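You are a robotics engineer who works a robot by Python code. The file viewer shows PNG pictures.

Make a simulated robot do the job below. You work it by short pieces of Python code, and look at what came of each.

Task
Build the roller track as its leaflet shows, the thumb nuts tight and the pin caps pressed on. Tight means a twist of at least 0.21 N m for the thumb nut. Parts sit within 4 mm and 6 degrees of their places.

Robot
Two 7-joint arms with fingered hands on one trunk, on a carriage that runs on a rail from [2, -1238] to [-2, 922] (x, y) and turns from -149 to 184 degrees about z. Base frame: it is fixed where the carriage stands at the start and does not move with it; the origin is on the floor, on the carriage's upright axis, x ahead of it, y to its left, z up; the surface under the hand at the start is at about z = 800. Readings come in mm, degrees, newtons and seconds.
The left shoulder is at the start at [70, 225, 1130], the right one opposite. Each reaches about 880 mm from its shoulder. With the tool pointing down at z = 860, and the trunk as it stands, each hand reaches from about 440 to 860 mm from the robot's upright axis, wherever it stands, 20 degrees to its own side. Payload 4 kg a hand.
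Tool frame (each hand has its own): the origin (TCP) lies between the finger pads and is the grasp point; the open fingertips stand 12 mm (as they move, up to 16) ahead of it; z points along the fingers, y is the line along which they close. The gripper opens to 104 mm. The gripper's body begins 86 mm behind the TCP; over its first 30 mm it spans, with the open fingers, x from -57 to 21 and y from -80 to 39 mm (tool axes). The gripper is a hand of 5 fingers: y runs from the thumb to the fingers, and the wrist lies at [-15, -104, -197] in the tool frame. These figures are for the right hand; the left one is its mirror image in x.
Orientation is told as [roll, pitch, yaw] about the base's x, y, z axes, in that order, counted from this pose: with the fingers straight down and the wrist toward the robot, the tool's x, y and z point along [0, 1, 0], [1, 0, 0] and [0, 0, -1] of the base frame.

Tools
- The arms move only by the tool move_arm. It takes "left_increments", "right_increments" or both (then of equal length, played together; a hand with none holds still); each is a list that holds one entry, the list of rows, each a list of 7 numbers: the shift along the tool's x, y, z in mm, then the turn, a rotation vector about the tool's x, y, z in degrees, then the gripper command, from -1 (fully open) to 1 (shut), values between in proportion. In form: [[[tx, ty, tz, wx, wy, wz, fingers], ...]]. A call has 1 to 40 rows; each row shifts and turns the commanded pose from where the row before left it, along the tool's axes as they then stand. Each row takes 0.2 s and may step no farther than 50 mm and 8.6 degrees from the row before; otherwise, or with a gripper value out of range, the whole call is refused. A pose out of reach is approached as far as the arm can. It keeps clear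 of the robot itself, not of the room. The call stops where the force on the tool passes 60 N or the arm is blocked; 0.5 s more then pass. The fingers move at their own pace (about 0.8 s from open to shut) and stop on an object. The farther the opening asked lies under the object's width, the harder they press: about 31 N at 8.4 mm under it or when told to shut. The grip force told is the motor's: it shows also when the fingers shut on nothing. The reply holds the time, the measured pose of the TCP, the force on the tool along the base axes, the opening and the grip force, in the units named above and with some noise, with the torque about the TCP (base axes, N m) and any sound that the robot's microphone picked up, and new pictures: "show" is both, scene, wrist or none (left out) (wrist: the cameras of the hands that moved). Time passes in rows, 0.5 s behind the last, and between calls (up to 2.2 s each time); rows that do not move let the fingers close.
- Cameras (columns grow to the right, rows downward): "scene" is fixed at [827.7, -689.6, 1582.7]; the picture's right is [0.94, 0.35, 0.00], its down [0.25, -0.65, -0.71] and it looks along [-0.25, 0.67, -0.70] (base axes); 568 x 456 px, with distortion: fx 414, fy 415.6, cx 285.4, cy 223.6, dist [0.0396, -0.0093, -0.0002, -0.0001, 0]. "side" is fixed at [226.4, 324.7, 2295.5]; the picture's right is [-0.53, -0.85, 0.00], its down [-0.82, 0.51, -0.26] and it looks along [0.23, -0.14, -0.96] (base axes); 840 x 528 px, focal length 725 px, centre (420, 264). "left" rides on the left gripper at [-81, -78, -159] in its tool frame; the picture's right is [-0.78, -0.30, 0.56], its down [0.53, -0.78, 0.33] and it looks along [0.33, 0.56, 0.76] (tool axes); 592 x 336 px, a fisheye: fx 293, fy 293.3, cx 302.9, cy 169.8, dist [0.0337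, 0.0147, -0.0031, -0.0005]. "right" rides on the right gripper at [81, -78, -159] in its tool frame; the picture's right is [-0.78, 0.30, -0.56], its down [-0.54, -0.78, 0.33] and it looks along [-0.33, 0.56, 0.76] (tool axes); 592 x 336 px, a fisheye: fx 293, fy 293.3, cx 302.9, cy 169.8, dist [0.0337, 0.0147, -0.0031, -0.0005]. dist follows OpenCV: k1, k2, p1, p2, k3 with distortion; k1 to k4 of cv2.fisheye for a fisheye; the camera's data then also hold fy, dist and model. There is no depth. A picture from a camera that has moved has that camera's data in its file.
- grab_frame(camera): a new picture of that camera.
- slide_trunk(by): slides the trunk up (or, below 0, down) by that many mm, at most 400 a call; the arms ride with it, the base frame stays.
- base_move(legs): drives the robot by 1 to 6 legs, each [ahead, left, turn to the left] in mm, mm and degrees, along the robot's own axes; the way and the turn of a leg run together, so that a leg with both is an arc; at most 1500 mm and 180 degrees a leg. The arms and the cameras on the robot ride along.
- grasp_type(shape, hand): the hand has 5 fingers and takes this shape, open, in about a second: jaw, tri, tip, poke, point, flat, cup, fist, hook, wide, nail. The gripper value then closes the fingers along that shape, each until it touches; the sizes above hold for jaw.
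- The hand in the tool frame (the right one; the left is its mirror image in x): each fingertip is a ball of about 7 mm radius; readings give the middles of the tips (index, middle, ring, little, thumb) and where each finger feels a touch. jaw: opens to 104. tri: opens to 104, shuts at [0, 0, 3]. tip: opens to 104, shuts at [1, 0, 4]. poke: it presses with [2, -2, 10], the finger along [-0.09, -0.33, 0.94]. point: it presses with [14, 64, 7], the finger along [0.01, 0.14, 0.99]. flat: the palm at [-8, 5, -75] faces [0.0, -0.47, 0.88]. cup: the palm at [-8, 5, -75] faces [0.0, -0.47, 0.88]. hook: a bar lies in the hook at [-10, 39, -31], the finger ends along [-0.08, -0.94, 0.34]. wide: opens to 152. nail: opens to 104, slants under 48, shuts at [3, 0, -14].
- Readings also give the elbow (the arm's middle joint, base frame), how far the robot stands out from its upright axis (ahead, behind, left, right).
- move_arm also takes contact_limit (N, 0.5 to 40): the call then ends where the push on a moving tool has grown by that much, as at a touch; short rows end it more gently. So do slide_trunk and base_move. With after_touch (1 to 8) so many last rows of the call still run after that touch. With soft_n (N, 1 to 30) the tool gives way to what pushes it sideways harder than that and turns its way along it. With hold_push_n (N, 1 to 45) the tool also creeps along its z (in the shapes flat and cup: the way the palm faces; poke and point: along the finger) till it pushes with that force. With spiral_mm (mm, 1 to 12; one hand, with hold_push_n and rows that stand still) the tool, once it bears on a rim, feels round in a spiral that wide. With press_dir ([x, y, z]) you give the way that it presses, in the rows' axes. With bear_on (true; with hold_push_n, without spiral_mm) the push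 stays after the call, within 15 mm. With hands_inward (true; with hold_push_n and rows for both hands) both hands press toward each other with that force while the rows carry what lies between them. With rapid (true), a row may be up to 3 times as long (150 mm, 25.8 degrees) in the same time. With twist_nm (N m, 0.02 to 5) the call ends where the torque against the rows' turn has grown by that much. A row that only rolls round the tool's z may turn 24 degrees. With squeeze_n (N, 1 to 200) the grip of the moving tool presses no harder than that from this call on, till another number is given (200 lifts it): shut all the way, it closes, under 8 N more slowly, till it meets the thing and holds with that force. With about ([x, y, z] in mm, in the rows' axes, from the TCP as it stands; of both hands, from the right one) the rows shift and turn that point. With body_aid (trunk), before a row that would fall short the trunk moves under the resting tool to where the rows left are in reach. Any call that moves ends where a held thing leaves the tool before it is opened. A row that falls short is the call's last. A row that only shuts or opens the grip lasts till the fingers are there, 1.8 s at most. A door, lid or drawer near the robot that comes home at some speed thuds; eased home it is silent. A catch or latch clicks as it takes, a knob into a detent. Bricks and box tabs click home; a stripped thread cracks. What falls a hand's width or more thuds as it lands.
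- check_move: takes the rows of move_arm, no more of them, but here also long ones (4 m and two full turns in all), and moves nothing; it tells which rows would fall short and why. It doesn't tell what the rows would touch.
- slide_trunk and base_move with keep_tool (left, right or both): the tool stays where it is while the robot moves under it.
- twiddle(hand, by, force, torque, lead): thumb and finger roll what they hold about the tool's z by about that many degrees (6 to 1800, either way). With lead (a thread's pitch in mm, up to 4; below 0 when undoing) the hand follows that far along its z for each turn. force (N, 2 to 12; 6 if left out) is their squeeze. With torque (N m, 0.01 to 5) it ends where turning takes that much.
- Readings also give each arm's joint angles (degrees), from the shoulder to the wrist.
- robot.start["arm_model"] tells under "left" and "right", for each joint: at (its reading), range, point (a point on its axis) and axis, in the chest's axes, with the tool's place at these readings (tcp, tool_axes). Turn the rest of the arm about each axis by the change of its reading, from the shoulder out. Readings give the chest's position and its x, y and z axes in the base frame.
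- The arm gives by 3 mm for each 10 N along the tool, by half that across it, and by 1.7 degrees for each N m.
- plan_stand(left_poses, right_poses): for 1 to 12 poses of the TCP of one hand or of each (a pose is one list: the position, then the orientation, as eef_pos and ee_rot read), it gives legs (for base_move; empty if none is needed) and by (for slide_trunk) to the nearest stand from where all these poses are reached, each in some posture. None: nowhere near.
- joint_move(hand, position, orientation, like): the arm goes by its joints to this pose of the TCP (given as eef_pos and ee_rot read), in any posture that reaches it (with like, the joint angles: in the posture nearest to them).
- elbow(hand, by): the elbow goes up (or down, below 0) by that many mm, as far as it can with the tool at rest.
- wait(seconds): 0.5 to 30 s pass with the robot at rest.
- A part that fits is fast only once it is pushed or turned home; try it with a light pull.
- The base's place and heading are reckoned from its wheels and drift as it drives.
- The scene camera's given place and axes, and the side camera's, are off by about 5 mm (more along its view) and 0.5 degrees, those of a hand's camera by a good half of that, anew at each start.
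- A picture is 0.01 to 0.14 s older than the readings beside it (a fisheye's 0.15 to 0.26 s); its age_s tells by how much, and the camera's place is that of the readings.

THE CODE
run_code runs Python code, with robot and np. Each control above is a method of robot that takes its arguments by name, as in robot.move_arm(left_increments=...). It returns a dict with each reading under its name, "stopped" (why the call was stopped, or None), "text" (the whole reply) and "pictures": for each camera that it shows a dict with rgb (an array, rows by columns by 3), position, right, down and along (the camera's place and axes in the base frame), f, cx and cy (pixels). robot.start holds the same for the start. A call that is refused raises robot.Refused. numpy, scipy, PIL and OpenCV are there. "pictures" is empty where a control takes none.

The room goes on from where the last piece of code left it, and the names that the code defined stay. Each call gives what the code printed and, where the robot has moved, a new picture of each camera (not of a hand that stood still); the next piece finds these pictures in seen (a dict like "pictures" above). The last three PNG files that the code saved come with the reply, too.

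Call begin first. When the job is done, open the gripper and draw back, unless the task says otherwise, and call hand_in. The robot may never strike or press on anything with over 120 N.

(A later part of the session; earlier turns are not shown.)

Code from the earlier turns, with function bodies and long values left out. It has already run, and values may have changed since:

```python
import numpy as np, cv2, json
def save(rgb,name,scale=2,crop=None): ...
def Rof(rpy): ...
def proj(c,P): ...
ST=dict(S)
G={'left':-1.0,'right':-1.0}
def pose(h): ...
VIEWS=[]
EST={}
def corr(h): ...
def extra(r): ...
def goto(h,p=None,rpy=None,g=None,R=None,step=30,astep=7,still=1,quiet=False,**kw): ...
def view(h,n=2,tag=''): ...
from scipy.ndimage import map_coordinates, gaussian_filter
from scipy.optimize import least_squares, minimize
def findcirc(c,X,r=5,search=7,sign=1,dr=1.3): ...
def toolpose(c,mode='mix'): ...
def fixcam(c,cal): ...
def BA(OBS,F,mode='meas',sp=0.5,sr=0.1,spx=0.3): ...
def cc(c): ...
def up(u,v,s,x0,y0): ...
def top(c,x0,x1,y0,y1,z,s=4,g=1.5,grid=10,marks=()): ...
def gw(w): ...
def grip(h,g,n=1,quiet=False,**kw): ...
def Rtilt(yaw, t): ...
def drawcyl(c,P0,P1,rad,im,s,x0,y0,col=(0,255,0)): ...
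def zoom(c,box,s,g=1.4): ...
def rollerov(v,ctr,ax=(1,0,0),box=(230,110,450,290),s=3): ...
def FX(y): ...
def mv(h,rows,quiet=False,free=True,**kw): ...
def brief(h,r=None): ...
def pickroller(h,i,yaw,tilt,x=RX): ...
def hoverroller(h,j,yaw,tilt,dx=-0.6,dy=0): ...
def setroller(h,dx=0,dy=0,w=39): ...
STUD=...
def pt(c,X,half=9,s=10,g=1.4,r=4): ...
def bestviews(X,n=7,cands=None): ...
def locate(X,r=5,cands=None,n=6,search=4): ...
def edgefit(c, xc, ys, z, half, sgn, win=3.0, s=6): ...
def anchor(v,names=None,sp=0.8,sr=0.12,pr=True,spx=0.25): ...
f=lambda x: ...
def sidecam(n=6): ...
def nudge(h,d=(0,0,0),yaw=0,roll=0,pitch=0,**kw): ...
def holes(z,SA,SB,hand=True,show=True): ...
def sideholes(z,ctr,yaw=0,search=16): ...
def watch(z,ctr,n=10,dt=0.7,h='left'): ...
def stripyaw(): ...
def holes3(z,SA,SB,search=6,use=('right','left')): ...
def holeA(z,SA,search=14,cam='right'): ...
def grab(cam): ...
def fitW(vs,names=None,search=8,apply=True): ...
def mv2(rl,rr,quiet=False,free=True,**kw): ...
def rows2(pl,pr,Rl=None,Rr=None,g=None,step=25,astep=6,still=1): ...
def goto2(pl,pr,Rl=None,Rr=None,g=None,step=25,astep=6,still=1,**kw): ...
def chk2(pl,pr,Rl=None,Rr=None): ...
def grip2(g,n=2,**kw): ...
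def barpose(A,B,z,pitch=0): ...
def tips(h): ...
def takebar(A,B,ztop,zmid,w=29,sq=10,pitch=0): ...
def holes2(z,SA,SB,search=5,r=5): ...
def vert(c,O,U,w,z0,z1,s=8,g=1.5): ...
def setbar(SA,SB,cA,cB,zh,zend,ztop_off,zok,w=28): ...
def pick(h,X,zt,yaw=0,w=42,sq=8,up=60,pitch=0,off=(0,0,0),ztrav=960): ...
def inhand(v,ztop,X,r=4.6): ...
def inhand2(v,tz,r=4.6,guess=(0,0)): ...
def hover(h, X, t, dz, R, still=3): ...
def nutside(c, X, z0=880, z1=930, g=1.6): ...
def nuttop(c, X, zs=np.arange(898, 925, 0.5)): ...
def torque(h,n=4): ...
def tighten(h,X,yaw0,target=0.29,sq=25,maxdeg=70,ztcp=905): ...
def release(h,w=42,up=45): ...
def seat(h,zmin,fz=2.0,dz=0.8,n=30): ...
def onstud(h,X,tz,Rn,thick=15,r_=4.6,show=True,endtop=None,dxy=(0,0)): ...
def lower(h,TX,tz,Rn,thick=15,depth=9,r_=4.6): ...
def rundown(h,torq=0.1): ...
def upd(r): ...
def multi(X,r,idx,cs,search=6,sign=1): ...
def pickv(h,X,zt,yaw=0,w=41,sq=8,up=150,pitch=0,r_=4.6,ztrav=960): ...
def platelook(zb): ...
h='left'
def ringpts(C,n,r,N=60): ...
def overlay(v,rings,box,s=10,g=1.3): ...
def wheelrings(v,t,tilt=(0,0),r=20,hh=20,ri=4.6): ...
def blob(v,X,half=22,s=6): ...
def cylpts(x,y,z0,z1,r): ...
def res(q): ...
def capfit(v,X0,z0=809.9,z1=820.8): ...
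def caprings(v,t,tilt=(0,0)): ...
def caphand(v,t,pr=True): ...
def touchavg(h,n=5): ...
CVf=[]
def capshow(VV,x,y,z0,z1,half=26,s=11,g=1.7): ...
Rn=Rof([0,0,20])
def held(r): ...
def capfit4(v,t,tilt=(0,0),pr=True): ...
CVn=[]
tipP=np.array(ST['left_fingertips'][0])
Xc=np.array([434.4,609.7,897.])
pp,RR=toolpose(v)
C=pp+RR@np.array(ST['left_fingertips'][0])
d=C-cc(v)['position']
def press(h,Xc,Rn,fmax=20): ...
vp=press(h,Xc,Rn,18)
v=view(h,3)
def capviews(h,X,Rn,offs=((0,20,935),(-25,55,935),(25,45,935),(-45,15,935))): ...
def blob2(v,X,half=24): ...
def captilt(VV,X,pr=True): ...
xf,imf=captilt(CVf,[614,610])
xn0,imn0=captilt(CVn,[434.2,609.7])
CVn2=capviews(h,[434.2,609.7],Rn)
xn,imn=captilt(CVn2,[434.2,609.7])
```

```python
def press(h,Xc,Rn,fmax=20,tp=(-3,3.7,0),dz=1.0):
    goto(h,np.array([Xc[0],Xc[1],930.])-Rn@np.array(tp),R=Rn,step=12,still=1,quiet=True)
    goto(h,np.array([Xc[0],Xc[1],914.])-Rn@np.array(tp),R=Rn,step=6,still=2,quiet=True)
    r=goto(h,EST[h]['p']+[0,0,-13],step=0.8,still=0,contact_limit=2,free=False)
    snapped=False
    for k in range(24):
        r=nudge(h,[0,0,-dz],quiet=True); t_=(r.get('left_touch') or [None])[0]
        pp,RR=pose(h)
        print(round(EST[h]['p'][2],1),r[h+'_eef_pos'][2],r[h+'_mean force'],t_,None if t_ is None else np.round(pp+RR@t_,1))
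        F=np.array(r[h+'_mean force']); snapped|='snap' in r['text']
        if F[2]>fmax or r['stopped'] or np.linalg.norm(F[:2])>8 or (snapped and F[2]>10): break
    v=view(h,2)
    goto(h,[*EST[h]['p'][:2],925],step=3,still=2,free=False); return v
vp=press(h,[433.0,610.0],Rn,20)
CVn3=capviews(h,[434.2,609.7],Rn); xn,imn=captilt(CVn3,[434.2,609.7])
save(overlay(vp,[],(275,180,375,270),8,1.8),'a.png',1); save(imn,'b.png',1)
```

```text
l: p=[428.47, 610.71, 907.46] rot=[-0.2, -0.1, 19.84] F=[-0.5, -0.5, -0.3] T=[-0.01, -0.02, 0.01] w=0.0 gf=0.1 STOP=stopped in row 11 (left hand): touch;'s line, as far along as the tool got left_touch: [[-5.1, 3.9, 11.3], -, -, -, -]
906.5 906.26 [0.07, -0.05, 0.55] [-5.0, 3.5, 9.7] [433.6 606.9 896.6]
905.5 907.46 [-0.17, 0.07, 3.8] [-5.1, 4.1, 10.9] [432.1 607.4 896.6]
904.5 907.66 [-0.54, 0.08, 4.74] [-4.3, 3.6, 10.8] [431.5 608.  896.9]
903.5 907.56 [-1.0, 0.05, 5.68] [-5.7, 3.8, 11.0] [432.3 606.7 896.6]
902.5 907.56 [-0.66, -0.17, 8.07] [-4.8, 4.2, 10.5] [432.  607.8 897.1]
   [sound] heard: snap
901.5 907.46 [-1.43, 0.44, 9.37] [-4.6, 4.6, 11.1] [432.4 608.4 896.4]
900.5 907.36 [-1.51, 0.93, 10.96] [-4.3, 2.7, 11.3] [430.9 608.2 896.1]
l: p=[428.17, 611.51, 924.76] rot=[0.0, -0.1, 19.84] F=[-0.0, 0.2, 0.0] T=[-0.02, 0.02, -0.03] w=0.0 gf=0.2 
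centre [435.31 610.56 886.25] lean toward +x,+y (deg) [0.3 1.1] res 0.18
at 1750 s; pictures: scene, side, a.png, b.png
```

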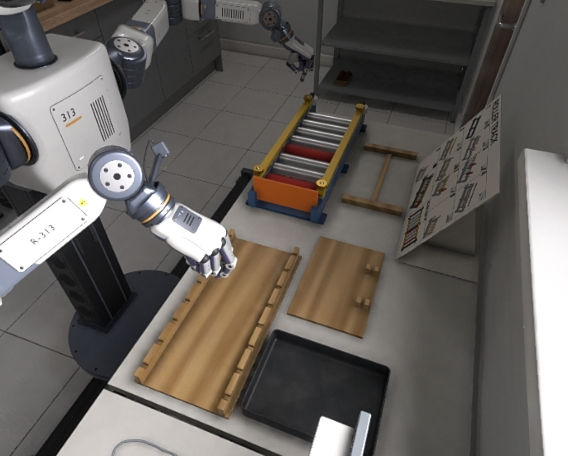

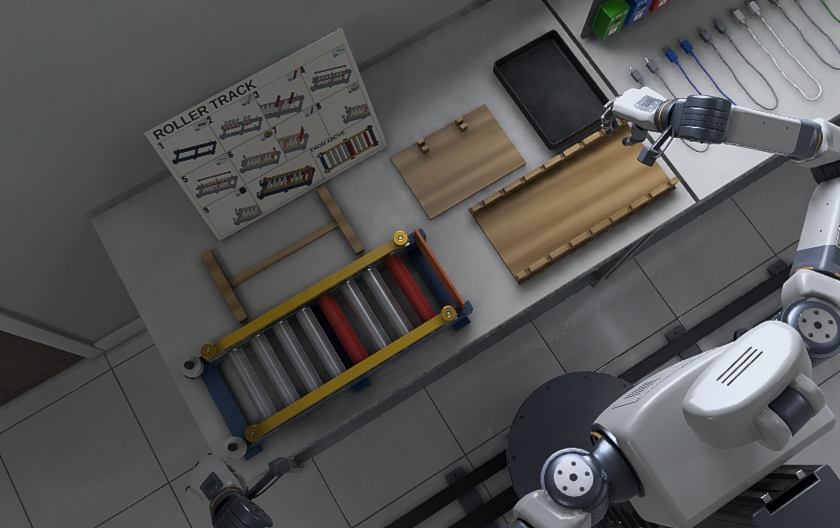

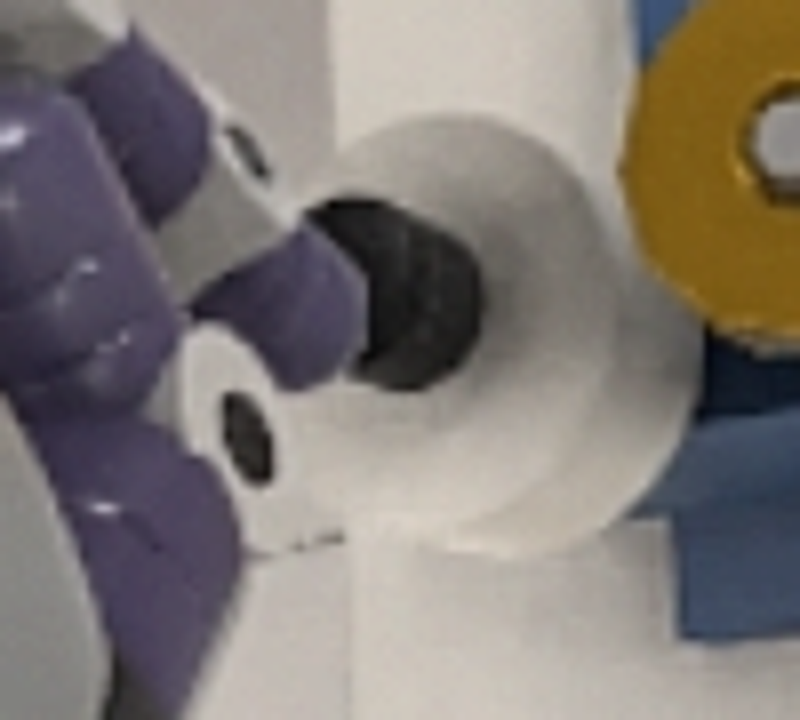

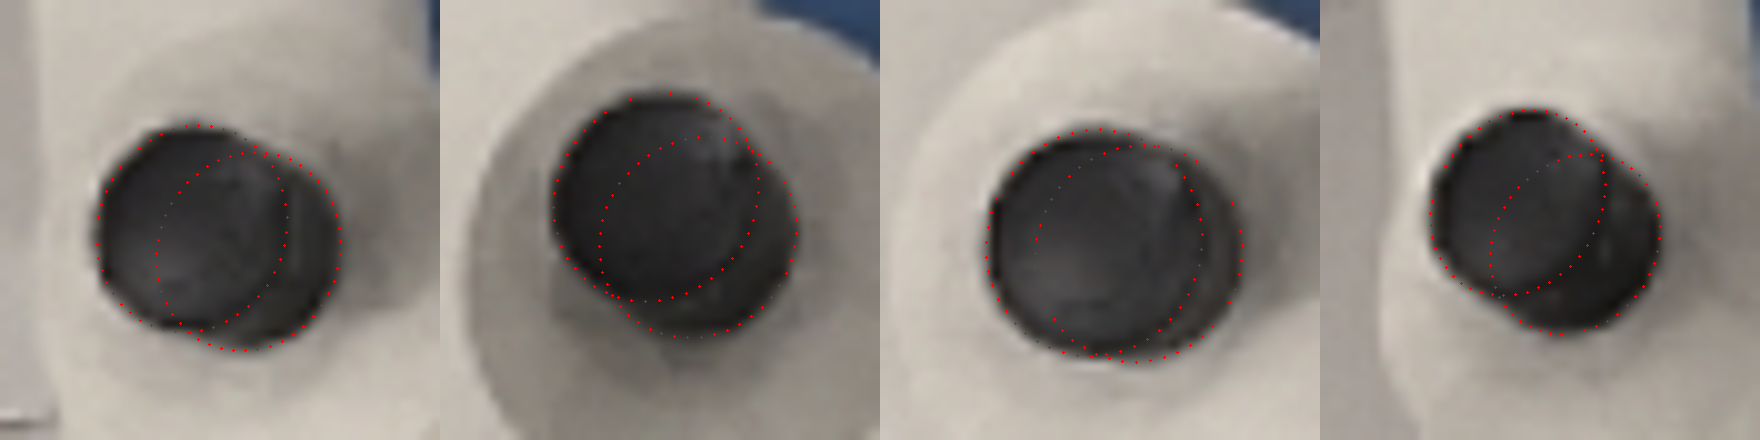

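```python
Rf=Rof([0,0,30])
goto(h,[420,625,965],step=15,still=0,quiet=True); goto(h,[610,610,965],R=Rf,step=20,still=1,quiet=True)
vp=press(h,[614.0,610.5],Rf,12,tp=(-3.8,3.8,0))
CVf2=capviews(h,[614,610],Rf,offs=((0,20,935),(-25,55,935),(-10,35,950),(-45,15,935))); xf,imf=captilt(CVf2,[614,610])
save(overlay(vp,[],(275,180,375,270),8,1.8),'a.png',1); save(imf,'b.png',1)
```

```text
l: p=[608.87, 610.33, 907.46] rot=[0.0, 0.0, 30.04] F=[0.2, 0.0, 0.2] T=[0.02, -0.02, -0.03] w=0.0 gf=0.0 STOP=stopped in row 10 (left hand): touch;'s line, as far along as the tool got 
906.5 907.76 [-0.18, 0.13, 2.42] [-5.6, 2.8, 10.8] [614.3 608.4 897. ]
905.5 907.66 [-0.06, -0.87, 3.36] [-6.2, 2.6, 10.9] [614.  607.6 896.8]
904.5 906.96 [-0.03, -0.7, 4.49] [-4.7, 3.6, 9.4] [614.4 608.1 897.6]
903.5 907.46 [-0.4, -0.9, 5.91] [-4.9, 2.6, 9.9] [614.1 607.8 897.6]
902.5 906.46 [1.4, 0.47, 7.03] [-5.2, 1.5, 11.2] [612.8 606.5 895.3]
901.5 902.06 [-0.08, 0.07, 3.44] [-4.9, -4.4, 7.3] [607.  604.9 894.8]
900.5 901.86 [-0.94, -2.08, 1.31] [-6.5, -3.7, 6.9] [608.9 604.4 894.9]
899.5 900.76 [-0.61, -0.83, 2.43] [-6.0, -4.9, 6.6] [607.4 603.1 894.2]
898.5 900.36 [-1.49, -0.91, 2.43] [-5.6, -3.7, 5.0] [608.5 604.8 895.4]
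897.5 900.26 [-1.12, -1.58, 3.3] [-6.2, -3.4, 4.9] [609.1 604.7 895.4]
896.5 899.56 [-1.39, -0.34, 4.25] [-5.3, -4.1, 4.6] [607.2 603.9 895. ]
895.5 899.56 [-1.52, -1.73, 4.64] [-4.5, -4.1, 4.2] [606.6 604.6 895.4]
894.5 899.46 [-1.36, -1.85, 6.18] [-4.6, -3.6, 4.0] [607.  604.6 895.5]
893.5 897.46 [-1.4, -1.35, 6.75] [-5.5, -3.1, 3.8] [608.3 603.9 893.7]
892.5 897.16 [-0.88, -1.05, 7.99] [-6.1, -3.9, 2.7] [607.7 603.4 894.5]
891.5 895.86 [-1.61, -1.48, 7.44] [-6.6, -3.0, 2.1] [608.9 603.3 893.8]
890.5 895.76 [-1.44, -0.18, 8.78] [-5.9, -3.4, 2.1] [608.2 603.6 893.7]
889.5 895.56 [-1.29, -1.29, 9.24] [-6.0, -3.3, 1.5] [606.9 603.9 894.1]
888.5 895.36 [-3.33, -2.5, 9.64] [-6.2, -2.5, 1.4] [607.5 603.9 894. ]
887.5 895.36 [-4.49, -2.77, 11.39] [-5.0, -2.7, 0.9] [606.5 604.6 894.5]
886.5 895.26 [-5.53, -3.49, 10.76] [-3.6, -1.8, 0.2] [606.1 606.  895.1]
885.5 894.86 [-5.85, -3.51, 11.94] [-4.2, -2.8, 0.3] [606.  605.3 894.5]
884.5 893.66 [-4.41, -3.04, 11.64] [-4.6, -2.5, -2.0] [606.5 605.1 895.7]
883.5 893.36 [-5.18, -2.91, 12.3] [-4.8, -2.2, -2.4] [606.4 604.9 895.8]
l: p=[608.57, 611.23, 926.36] rot=[0.1, 0.0, 30.04] F=[0.3, -0.1, -0.1] T=[0.01, -0.01, 0.06] w=0.0 gf=0.0 
centre [615.51 611.42 884.98] lean toward +x,+y (deg) [1.6 4. ] res 0.18
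at 1793 s; pictures: scene, left, side, a.png, b.png
```

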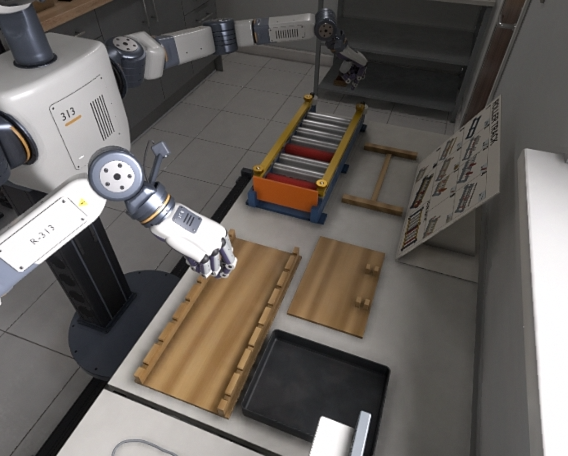

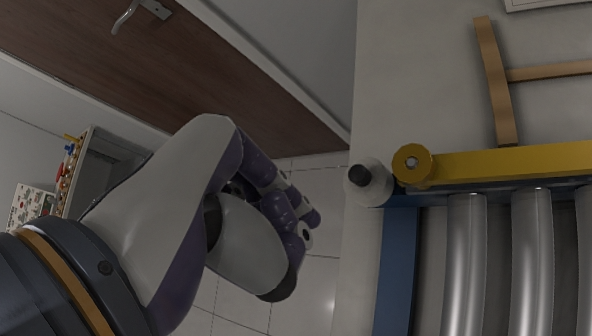

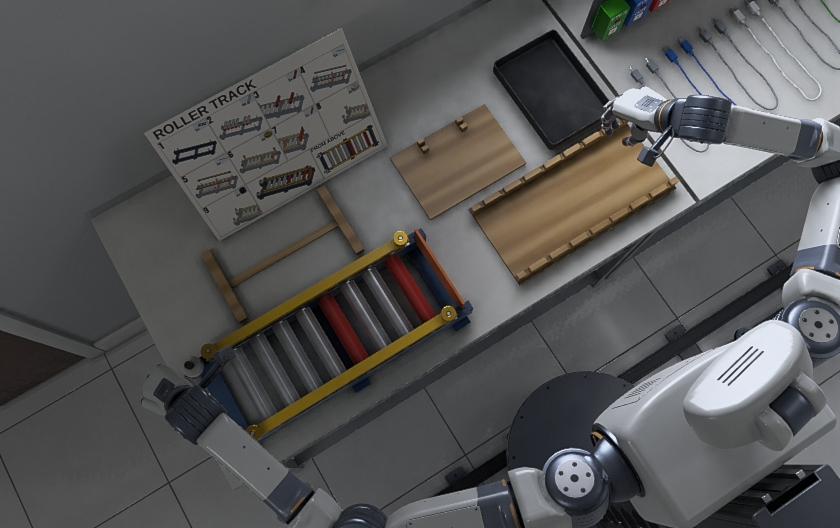

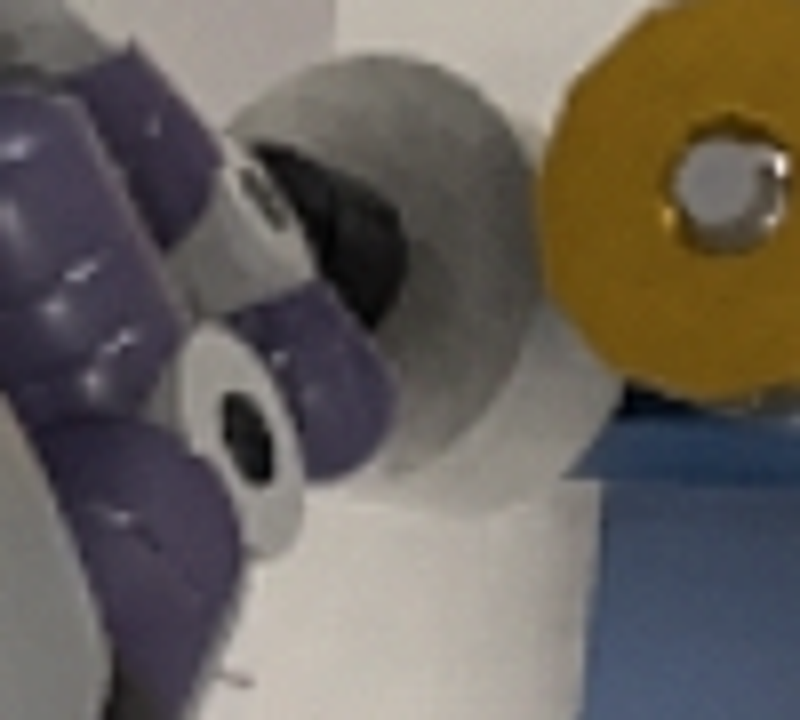

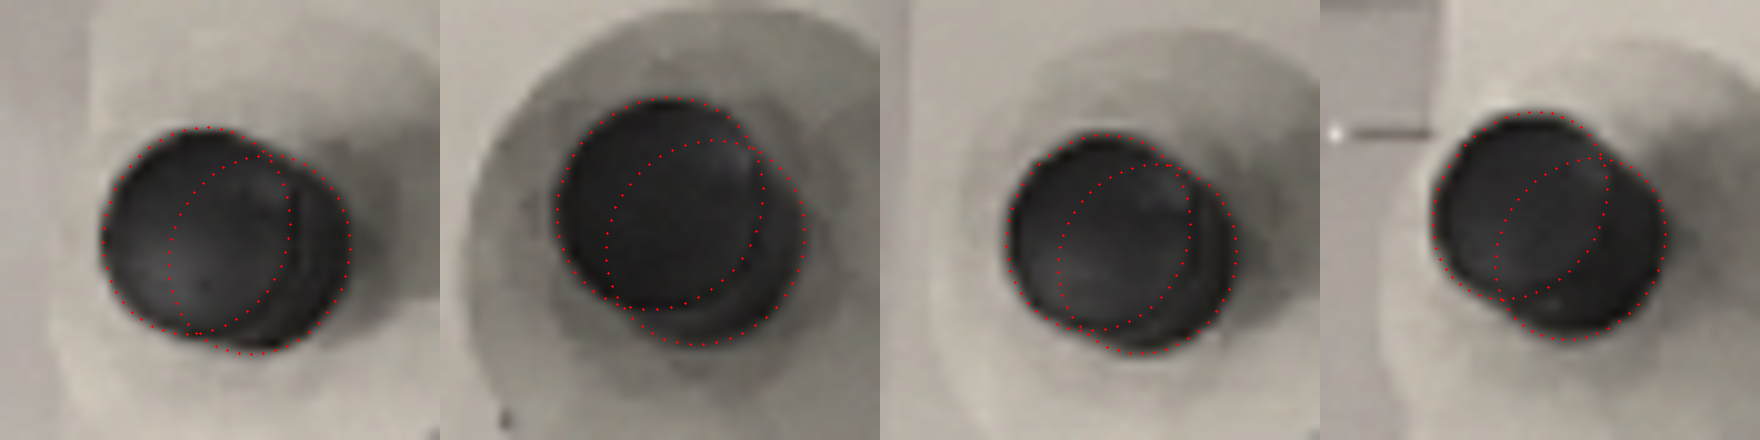

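```python
save(np.hstack([pt(cc(CVf2[0]),STUD['fB'],15,10,1.6),pt(cc(CVf2[3]),STUD['fB'],15,10,1.6),pt(cc(CVf[0]),STUD['fB'],15,10,1.6),pt(cc(CVf[2]),STUD['fB'],15,10,1.6)]),'b.png',1)
goto(h,[590,615,975],step=15,still=1,quiet=True)
upd(robot.grasp_type(shape='tip',hand=h)); G[h]=-1
def pulltest(h,X,Rn):
    goto(h,[X[0],X[1],970],R=Rn,g=gw(28),step=20,still=2,quiet=True)
    goto(h,[X[0],X[1],915],step=12,still=2,quiet=True)
    r=goto(h,[X[0],X[1],893.5],step=2,still=2,contact_limit=2)
    if r['stopped']: return
    grip(h,1,4,squeeze_n=6); z0=EST[h]['p'][2]; v0=view(h,2)
    for k in range(6):
        r=nudge(h,[0,0,0.7],quiet=True); print(round(EST[h]['p'][2],1),r[h+'_eef_pos'][2],r[h+'_mean force'],r[h+'_grasp_force'],r.get('left_touch'))
        if r[h+'_mean force'][2]<-2.3 or r['stopped']: break
    v=view(h,2)
    goto(h,[*EST[h]['p'][:2],z0],step=1,still=1,quiet=True,free=False)
    grip(h,gw(28),3); goto(h,EST[h]['p']+[0,0,14],step=4,still=0,quiet=True); goto(h,[X[0],X[1],965],step=15,still=1,quiet=True)
    return v0,v
A=pulltest(h,[614.2,610.4],Rf)
if A: save(np.hstack([overlay(w_,[],(275,180,375,270),8,1.9) for w_ in A]),'a.png',1)
```

```text
l: p=[613.37, 609.93, 893.76] rot=[0.0, 0.1, 30.04] F=[-0.1, 0.2, 0.2] T=[0.02, 0.02, 0.02] w=28.6 gf=0.0 
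l: p=[613.37, 610.03, 893.46] rot=[0.0, 0.1, 30.04] F=[-0.0, -0.2, 0.0] T=[-0.02, -0.04, 0.01] w=10.9 gf=5.5 left_touch: [[-0.7, 6.8, 3.2], -, -, -, [0.0, -8.9, 2.1]]
894.2 893.76 [-0.47, -0.29, 0.1] 5.8 [[0.0, 6.4, 3.4], None, None, None, [-0.3, -8.6, 1.8]]
894.9 893.76 [-0.38, -0.6, -0.08] 5.8 [[0.3, 7.6, 2.3], None, None, None, [0.0, -9.1, 2.7]]
895.6 894.16 [-1.15, -0.46, -0.81] 6.2 [[-1.3, 7.4, 3.5], None, None, None, [-0.5, -9.3, 3.2]]
896.3 894.56 [-0.64, -1.04, -1.69] 5.7 [[-0.7, 7.6, 2.8], None, None, None, [0.5, -8.5, 2.5]]
897.0 894.56 [-1.02, -1.24, -2.44] 5.9 [[-0.8, 6.7, 3.0], None, None, None, [0.3, -9.6, 3.7]]
l: p=[613.17, 610.53, 893.56] rot=[-0.0, -0.1, 30.04] F=[-0.3, 0.1, -0.2] T=[0.0, 0.02, -0.01] w=27.0 gf=0.0
at 1813 s; pictures: scene, left, side, b.png, a.png
```

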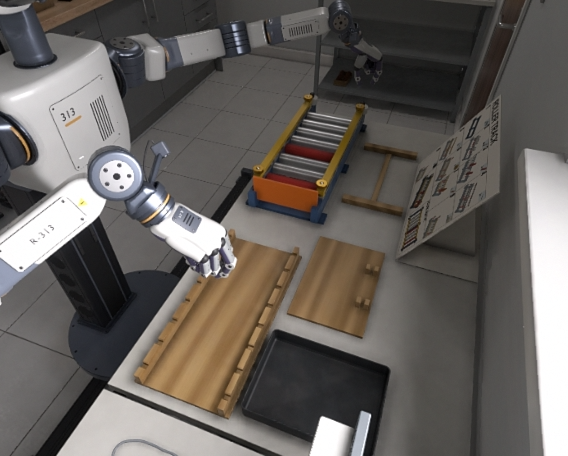

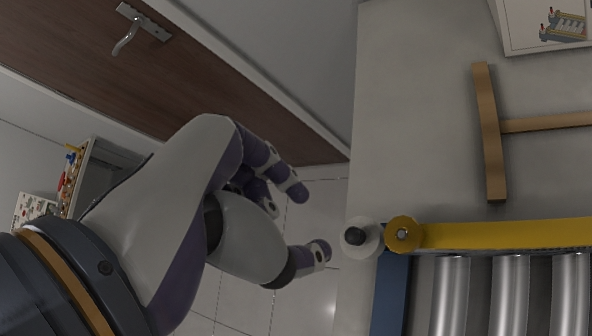

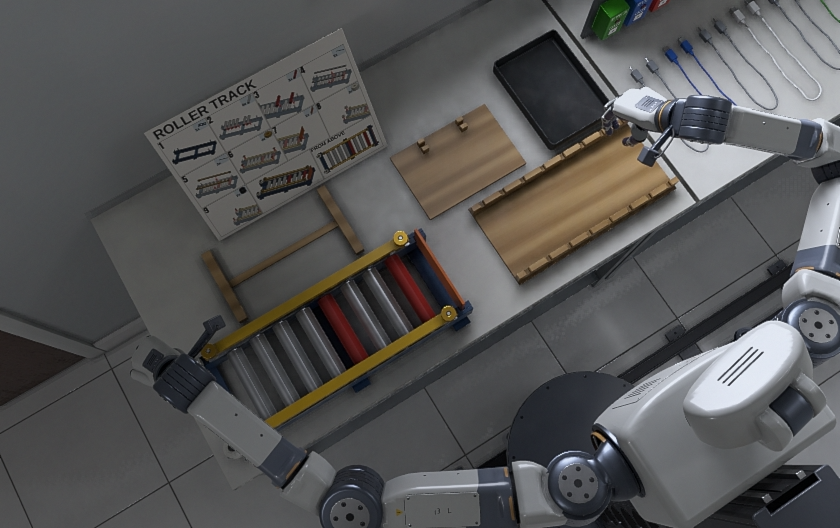

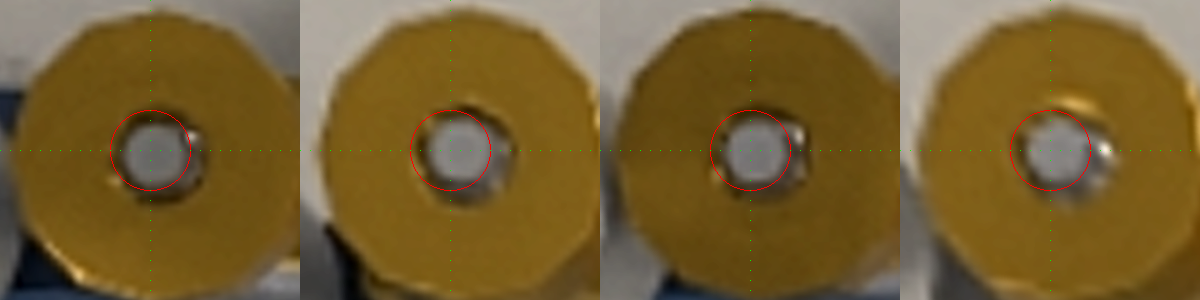

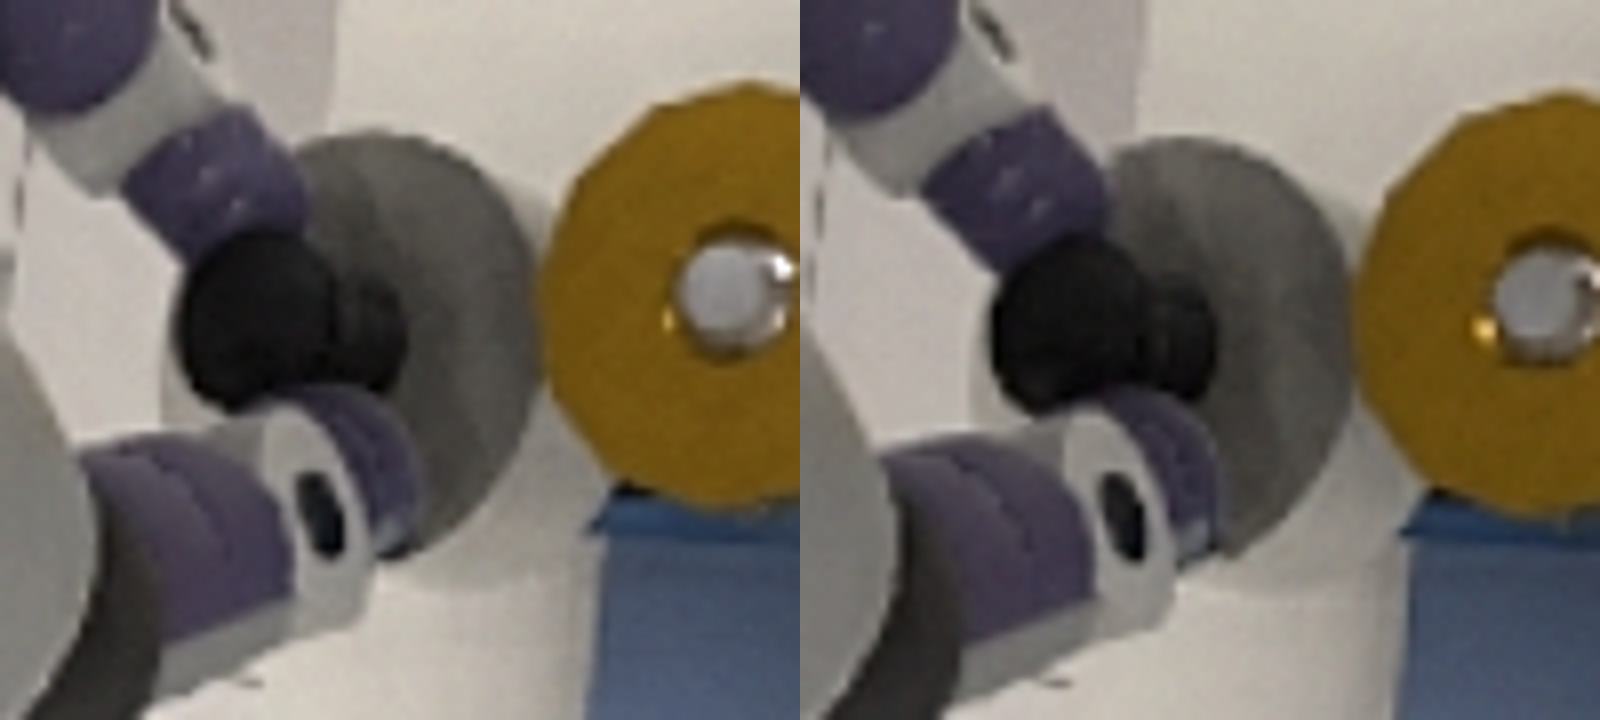

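```python
A=pulltest(h,[434.7,610.2],Rn)
if A: save(np.hstack([overlay(w_,[],(275,180,375,270),8,1.9) for w_ in A]),'a.png',1)
```

```text
l: p=[435.27, 609.12, 893.96] rot=[0.1, 0.1, 20.14] F=[-0.4, -0.2, -0.3] T=[0.0, 0.0, -0.02] w=27.0 gf=0.0 
l: p=[435.07, 609.62, 893.86] rot=[0.1, 0.1, 20.14] F=[-0.2, 0.6, 0.2] T=[0.01, -0.01, 0.01] w=10.4 gf=4.2 left_touch: [[-1.9, 7.0, 5.0], -, -, -, [-1.4, -8.9, 3.3]]
894.3 894.56 [-0.19, 0.32, 0.07] 4.5 [[-2.0, 6.8, 3.9], None, None, None, [-0.9, -9.1, 2.8]]
895.0 894.56 [-0.37, 0.43, -0.06] 4.5 [[-2.4, 7.5, 3.8], None, None, None, [-0.6, -9.3, 3.3]]
895.7 894.86 [-0.59, 0.62, -1.23] 3.2 [[-0.9, 6.4, 4.4], None, None, None, [-0.3, -9.0, 2.3]]
896.4 895.36 [-0.61, 0.08, -1.54] 6.0 [[-1.8, 6.8, 4.1], None, None, None, [-0.9, -9.7, 2.3]]
897.1 895.36 [-0.98, 0.6, -2.13] 6.4 [[-1.6, 6.0, 3.2], None, None, None, [-0.8, -8.6, 3.2]]
897.8 895.76 [-1.19, 0.91, -2.49] 5.4 [[-2.2, 6.5, 4.1], None, None, None, [-0.7, -9.7, 4.0]]
l: p=[434.37, 610.22, 894.46] rot=[0.1, 0.1, 20.14] F=[0.2, 0.5, 0.6] T=[-0.03, -0.03, 0.04] w=27.2 gf=0.0 
at 1833 s; pictures: scene, left, side, a.png
```

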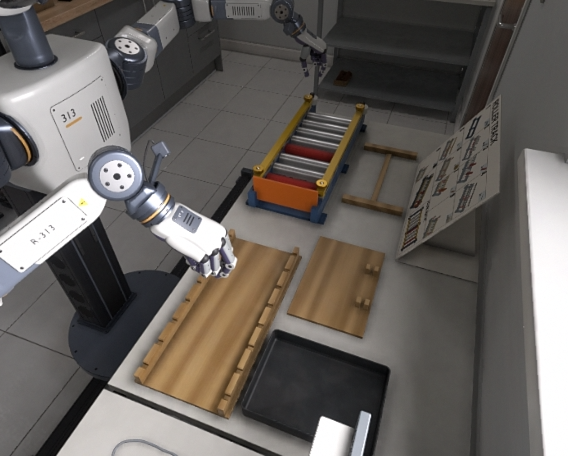

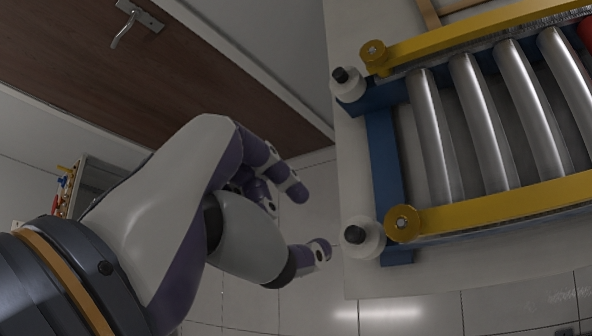

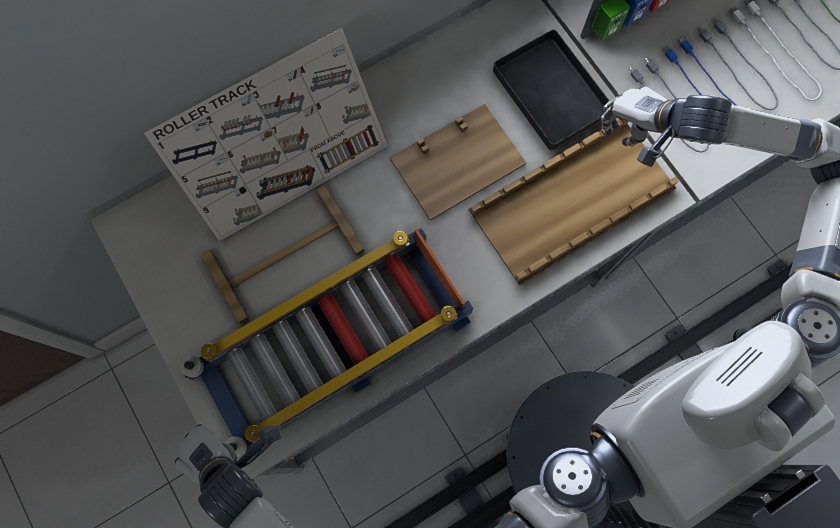

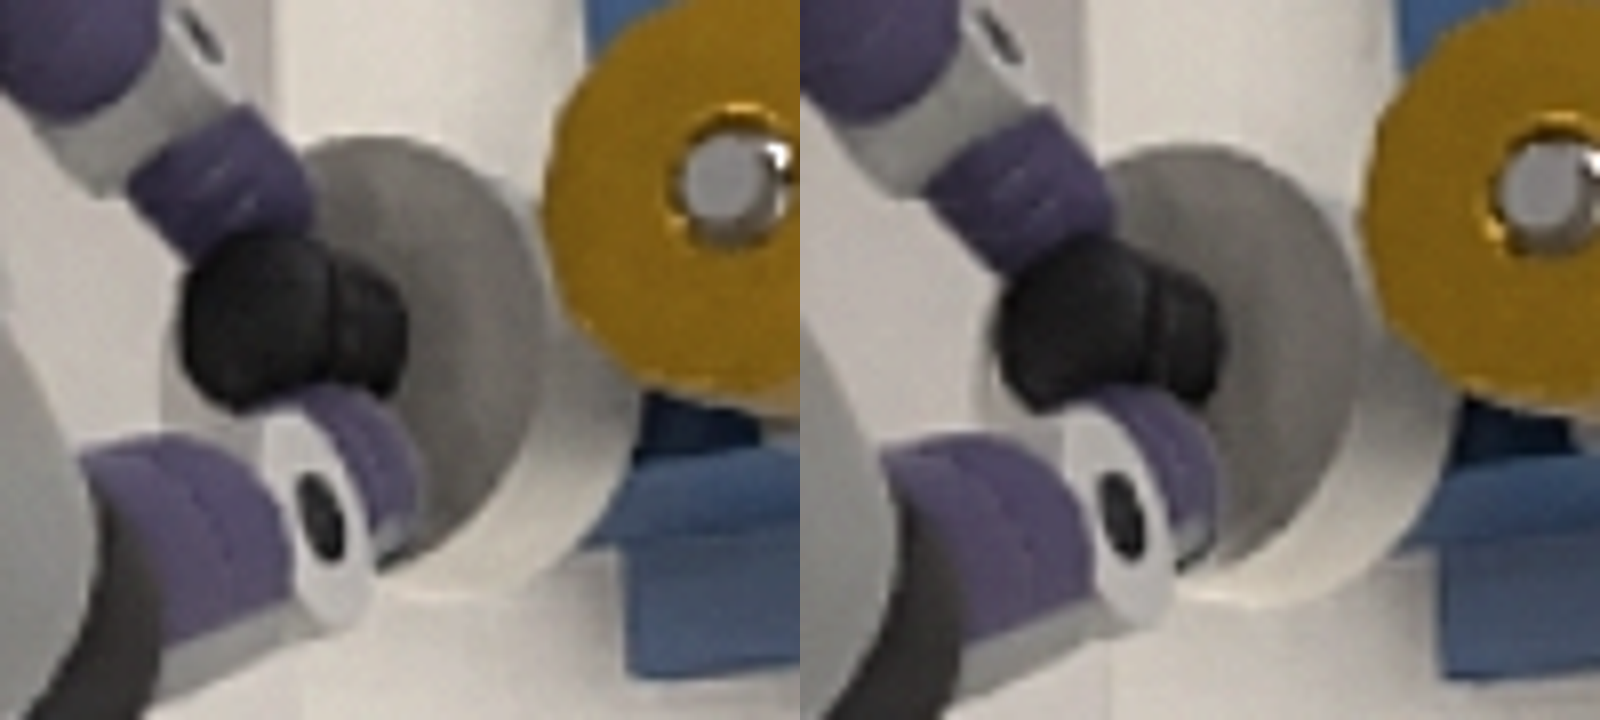

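```python
X=np.array(STUD['nA'],float); R=Rof([0,0,15])
goto(h,[440,400,985],R=R,step=25,still=0,quiet=True)
goto(h,[X[0],X[1],985],R=R,step=25,still=1,quiet=True)
upd(robot.grasp_type(shape='tri',hand=h)); G[h]=-1
goto(h,[X[0],X[1],975],R=R,g=gw(40),still=4,quiet=True)
vN0=view(h,3); c=cc(vN0); Xd,s_=findcirc(c,[X[0],X[1],907.5],5,4); print(Xd,s_,EST[h]['p']-toolpose(vN0)[0]); print(ST['left_elbow'],brief(h))
save(np.hstack([pt(c,[X[0],X[1],907.5],22,12,1.4,15),top(c,400,444,80,150,907.5,12,1.4)]),'a.png',1)
```

```text
[436.11 130.86 907.5 ] 0.31747238648260473 [ 0.61  0.55 -0.58]
[259.9, 421.7, 1083.9] l: p=[433.87, 131.62, 976.06] rot=[0.1, -0.1, 14.84] F=[0.1, 0.1, -0.1] T=[0.0, -0.02, 0.07] w=40.2 gf=0.1
at 1841 s; pictures: scene, left, side, a.png
```

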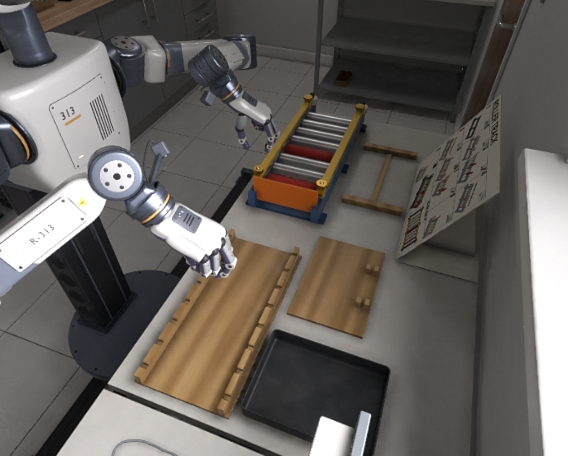

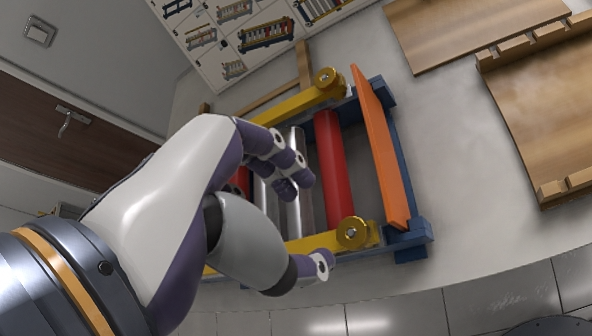

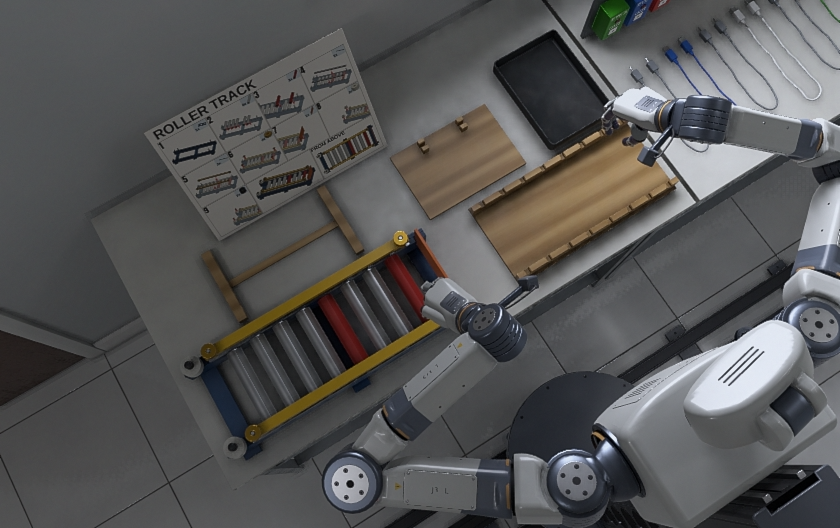

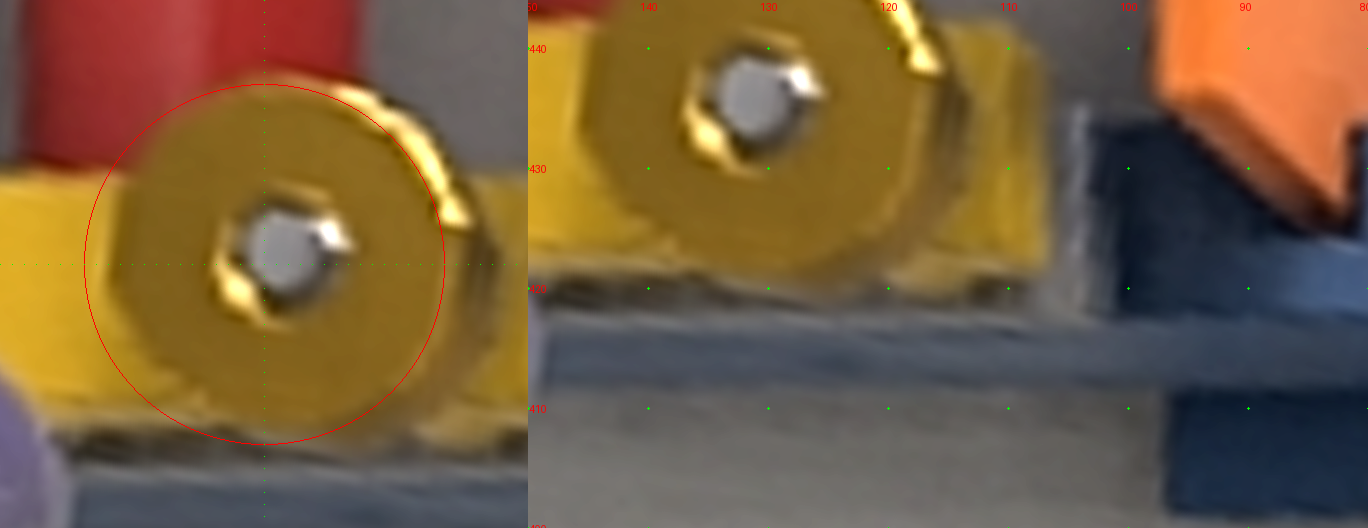

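```python
p=np.array([435.7,131.8,905.])
goto(h,p+[0,0,28],R=R,still=2,quiet=True)
r=goto(h,p,step=4,still=2,contact_limit=3)
if not r['stopped']:
    T0=torque(h,6)[2]
    r=grip(h,1,3,squeeze_n=25); a=0; log=[]; vA=view(h,2)
    while a<32:
        r=mv(h,[[0,0,0,0,0,2.5,1]]+[[0,0,0,0,0,0,1]],quiet=True,free=False); a+=2.5
        T=(r[h+'_ft_torque'][2]+torque(h,2)[2]*2)/3-T0; log.append((a,round(float(T),3)))
        if r['stopped'] or 'crack' in r['text']: print(r['text']); break
        if T>0.27: break
    print(log); print(brief(h),extra(r)); Tf=torque(h,3)[2]-T0; print('held torque',round(Tf,3)); vB=view(h,2)
    grip(h,gw(40),3); goto(h,EST[h]['p']+[0,0,22],step=6,still=0,quiet=True)
    goto(h,[X[0],X[1],975],R=R,still=4,quiet=True)
    vN1=view(h,3)
    save(np.hstack([pt(cc(w_),[435.8,131,907.5],22,12,1.4,15) for w_ in (vN0,vN1)]),'a.png',1)
```

```text
l: p=[435.27, 132.92, 905.06] rot=[0.1, -0.1, 14.94] F=[0.0, 0.1, -0.1] T=[0.0, 0.02, 0.01] w=40.3 gf=0.0 
l: p=[435.17, 132.02, 904.36] rot=[0.0, -0.1, 14.84] F=[-0.8, 0.0, 0.2] T=[0.01, -0.02, 0.04] w=19.0 gf=25.4 left_touch: [[-6.3, 12.5, 4.1], [6.0, 13.4, 2.4], -, -, [-0.1, -14.5, 3.4]]
[(2.5, 0.035), (5.0, 0.132), (7.5, 0.165), (10.0, 0.215), (12.5, 0.262), (15.0, 0.315)]
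l: p=[435.37, 130.32, 905.26] rot=[0.0, 0.0, 0.54] F=[-2.2, -1.6, -0.3] T=[0.05, -0.01, 0.35] w=18.2 gf=25.2 left_touch: [[-7.2, 11.0, 4.0], [6.6, 12.1, 3.9], -, -, [-0.3, -15.5, 3.3]]
held torque 0.292
l: p=[435.67, 132.12, 904.06] rot=[0.1, 0.0, 0.04] F=[-0.4, -0.6, -0.3] T=[-0.02, 0.0, -0.01] w=40.3 gf=0.0
at 1864 s; pictures: scene, side, a.png
```

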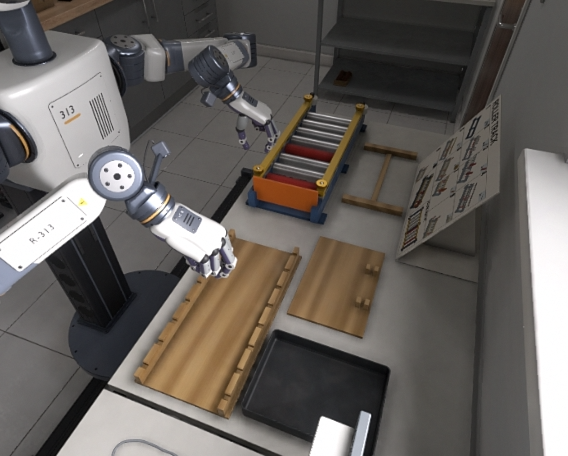

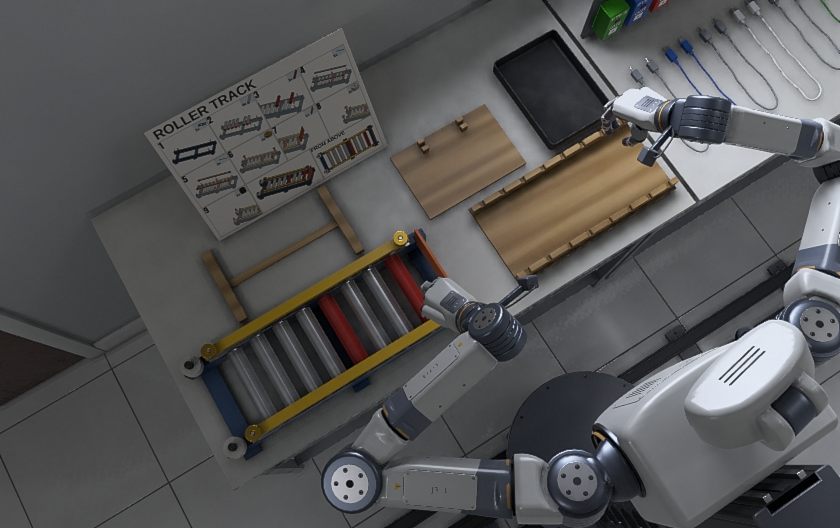

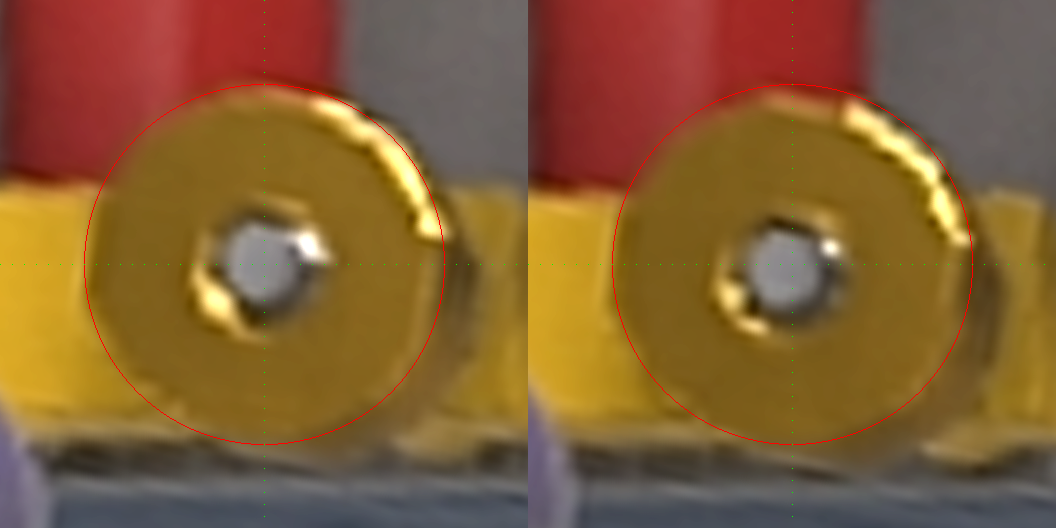

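```python
print(len(VIEWS))
def nutviews(X,maxd=260):
    out=[]
    for i,v_ in enumerate(VIEWS):
        if 'hand' not in v_: continue
        try: c=cc(v_)
        except Exception: continue
        d=np.array([X[0],X[1],907.5])-c['position']
        if np.linalg.norm(d)>maxd: continue
        u=proj(c,np.array([[X[0],X[1],907.5]]))[0]
        if v_['hand']=='left' and not(325<u[0]<570 and 20<u[1]<315): continue
        if v_['hand']=='right' and not(20<u[0]<280 and 20<u[1]<315): continue
        out.append(i)
    return out
for n in STUD: print(n,nutviews(STUD[n],300))
ims=[pt(cc(w_),[435.8,131,907.5],20,11,1.4,0.1) for w_ in (vN0,vA,vB,vN1)]
save(np.hstack(ims),'a.png',1)
```

```text
258
fA [0, 4, 5, 6, 7, 8, 20, 22, 23, 50, 58, 59, 61, 63, 64, 65, 66, 67, 68, 69, 73, 75, 76, 78, 79, 80, 81, 82, 83, 84, 85, 86, 87, 88, 89, 90, 91, 95, 105, 119, 122, 126, 127, 128, 129, 130, 131, 138, 144, 152, 156]
fB [3, 16, 17, 48, 92, 93, 118, 145, 146, 147, 148, 174, 175, 176, 177, 178, 179, 200, 201, 202, 203, 204, 205, 206, 207, 208, 230, 233, 235, 236, 238, 241, 243, 245, 246, 247, 248, 249, 250, 251]
nA [11, 12, 24, 29, 43, 47, 51, 90, 117, 120, 121, 127, 128, 129, 130, 132, 133, 134, 135, 137, 156, 165, 167, 254, 257]
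nB [15, 35, 36, 37, 39, 53, 116, 131, 153, 154, 184, 185, 186, 187, 188, 213, 226, 227, 228, 229, 230, 231, 232, 233, 234, 235, 236, 237, 238, 239, 240, 241, 242, 243, 244, 252, 253]
at 1864 s; pictures: a.png
```

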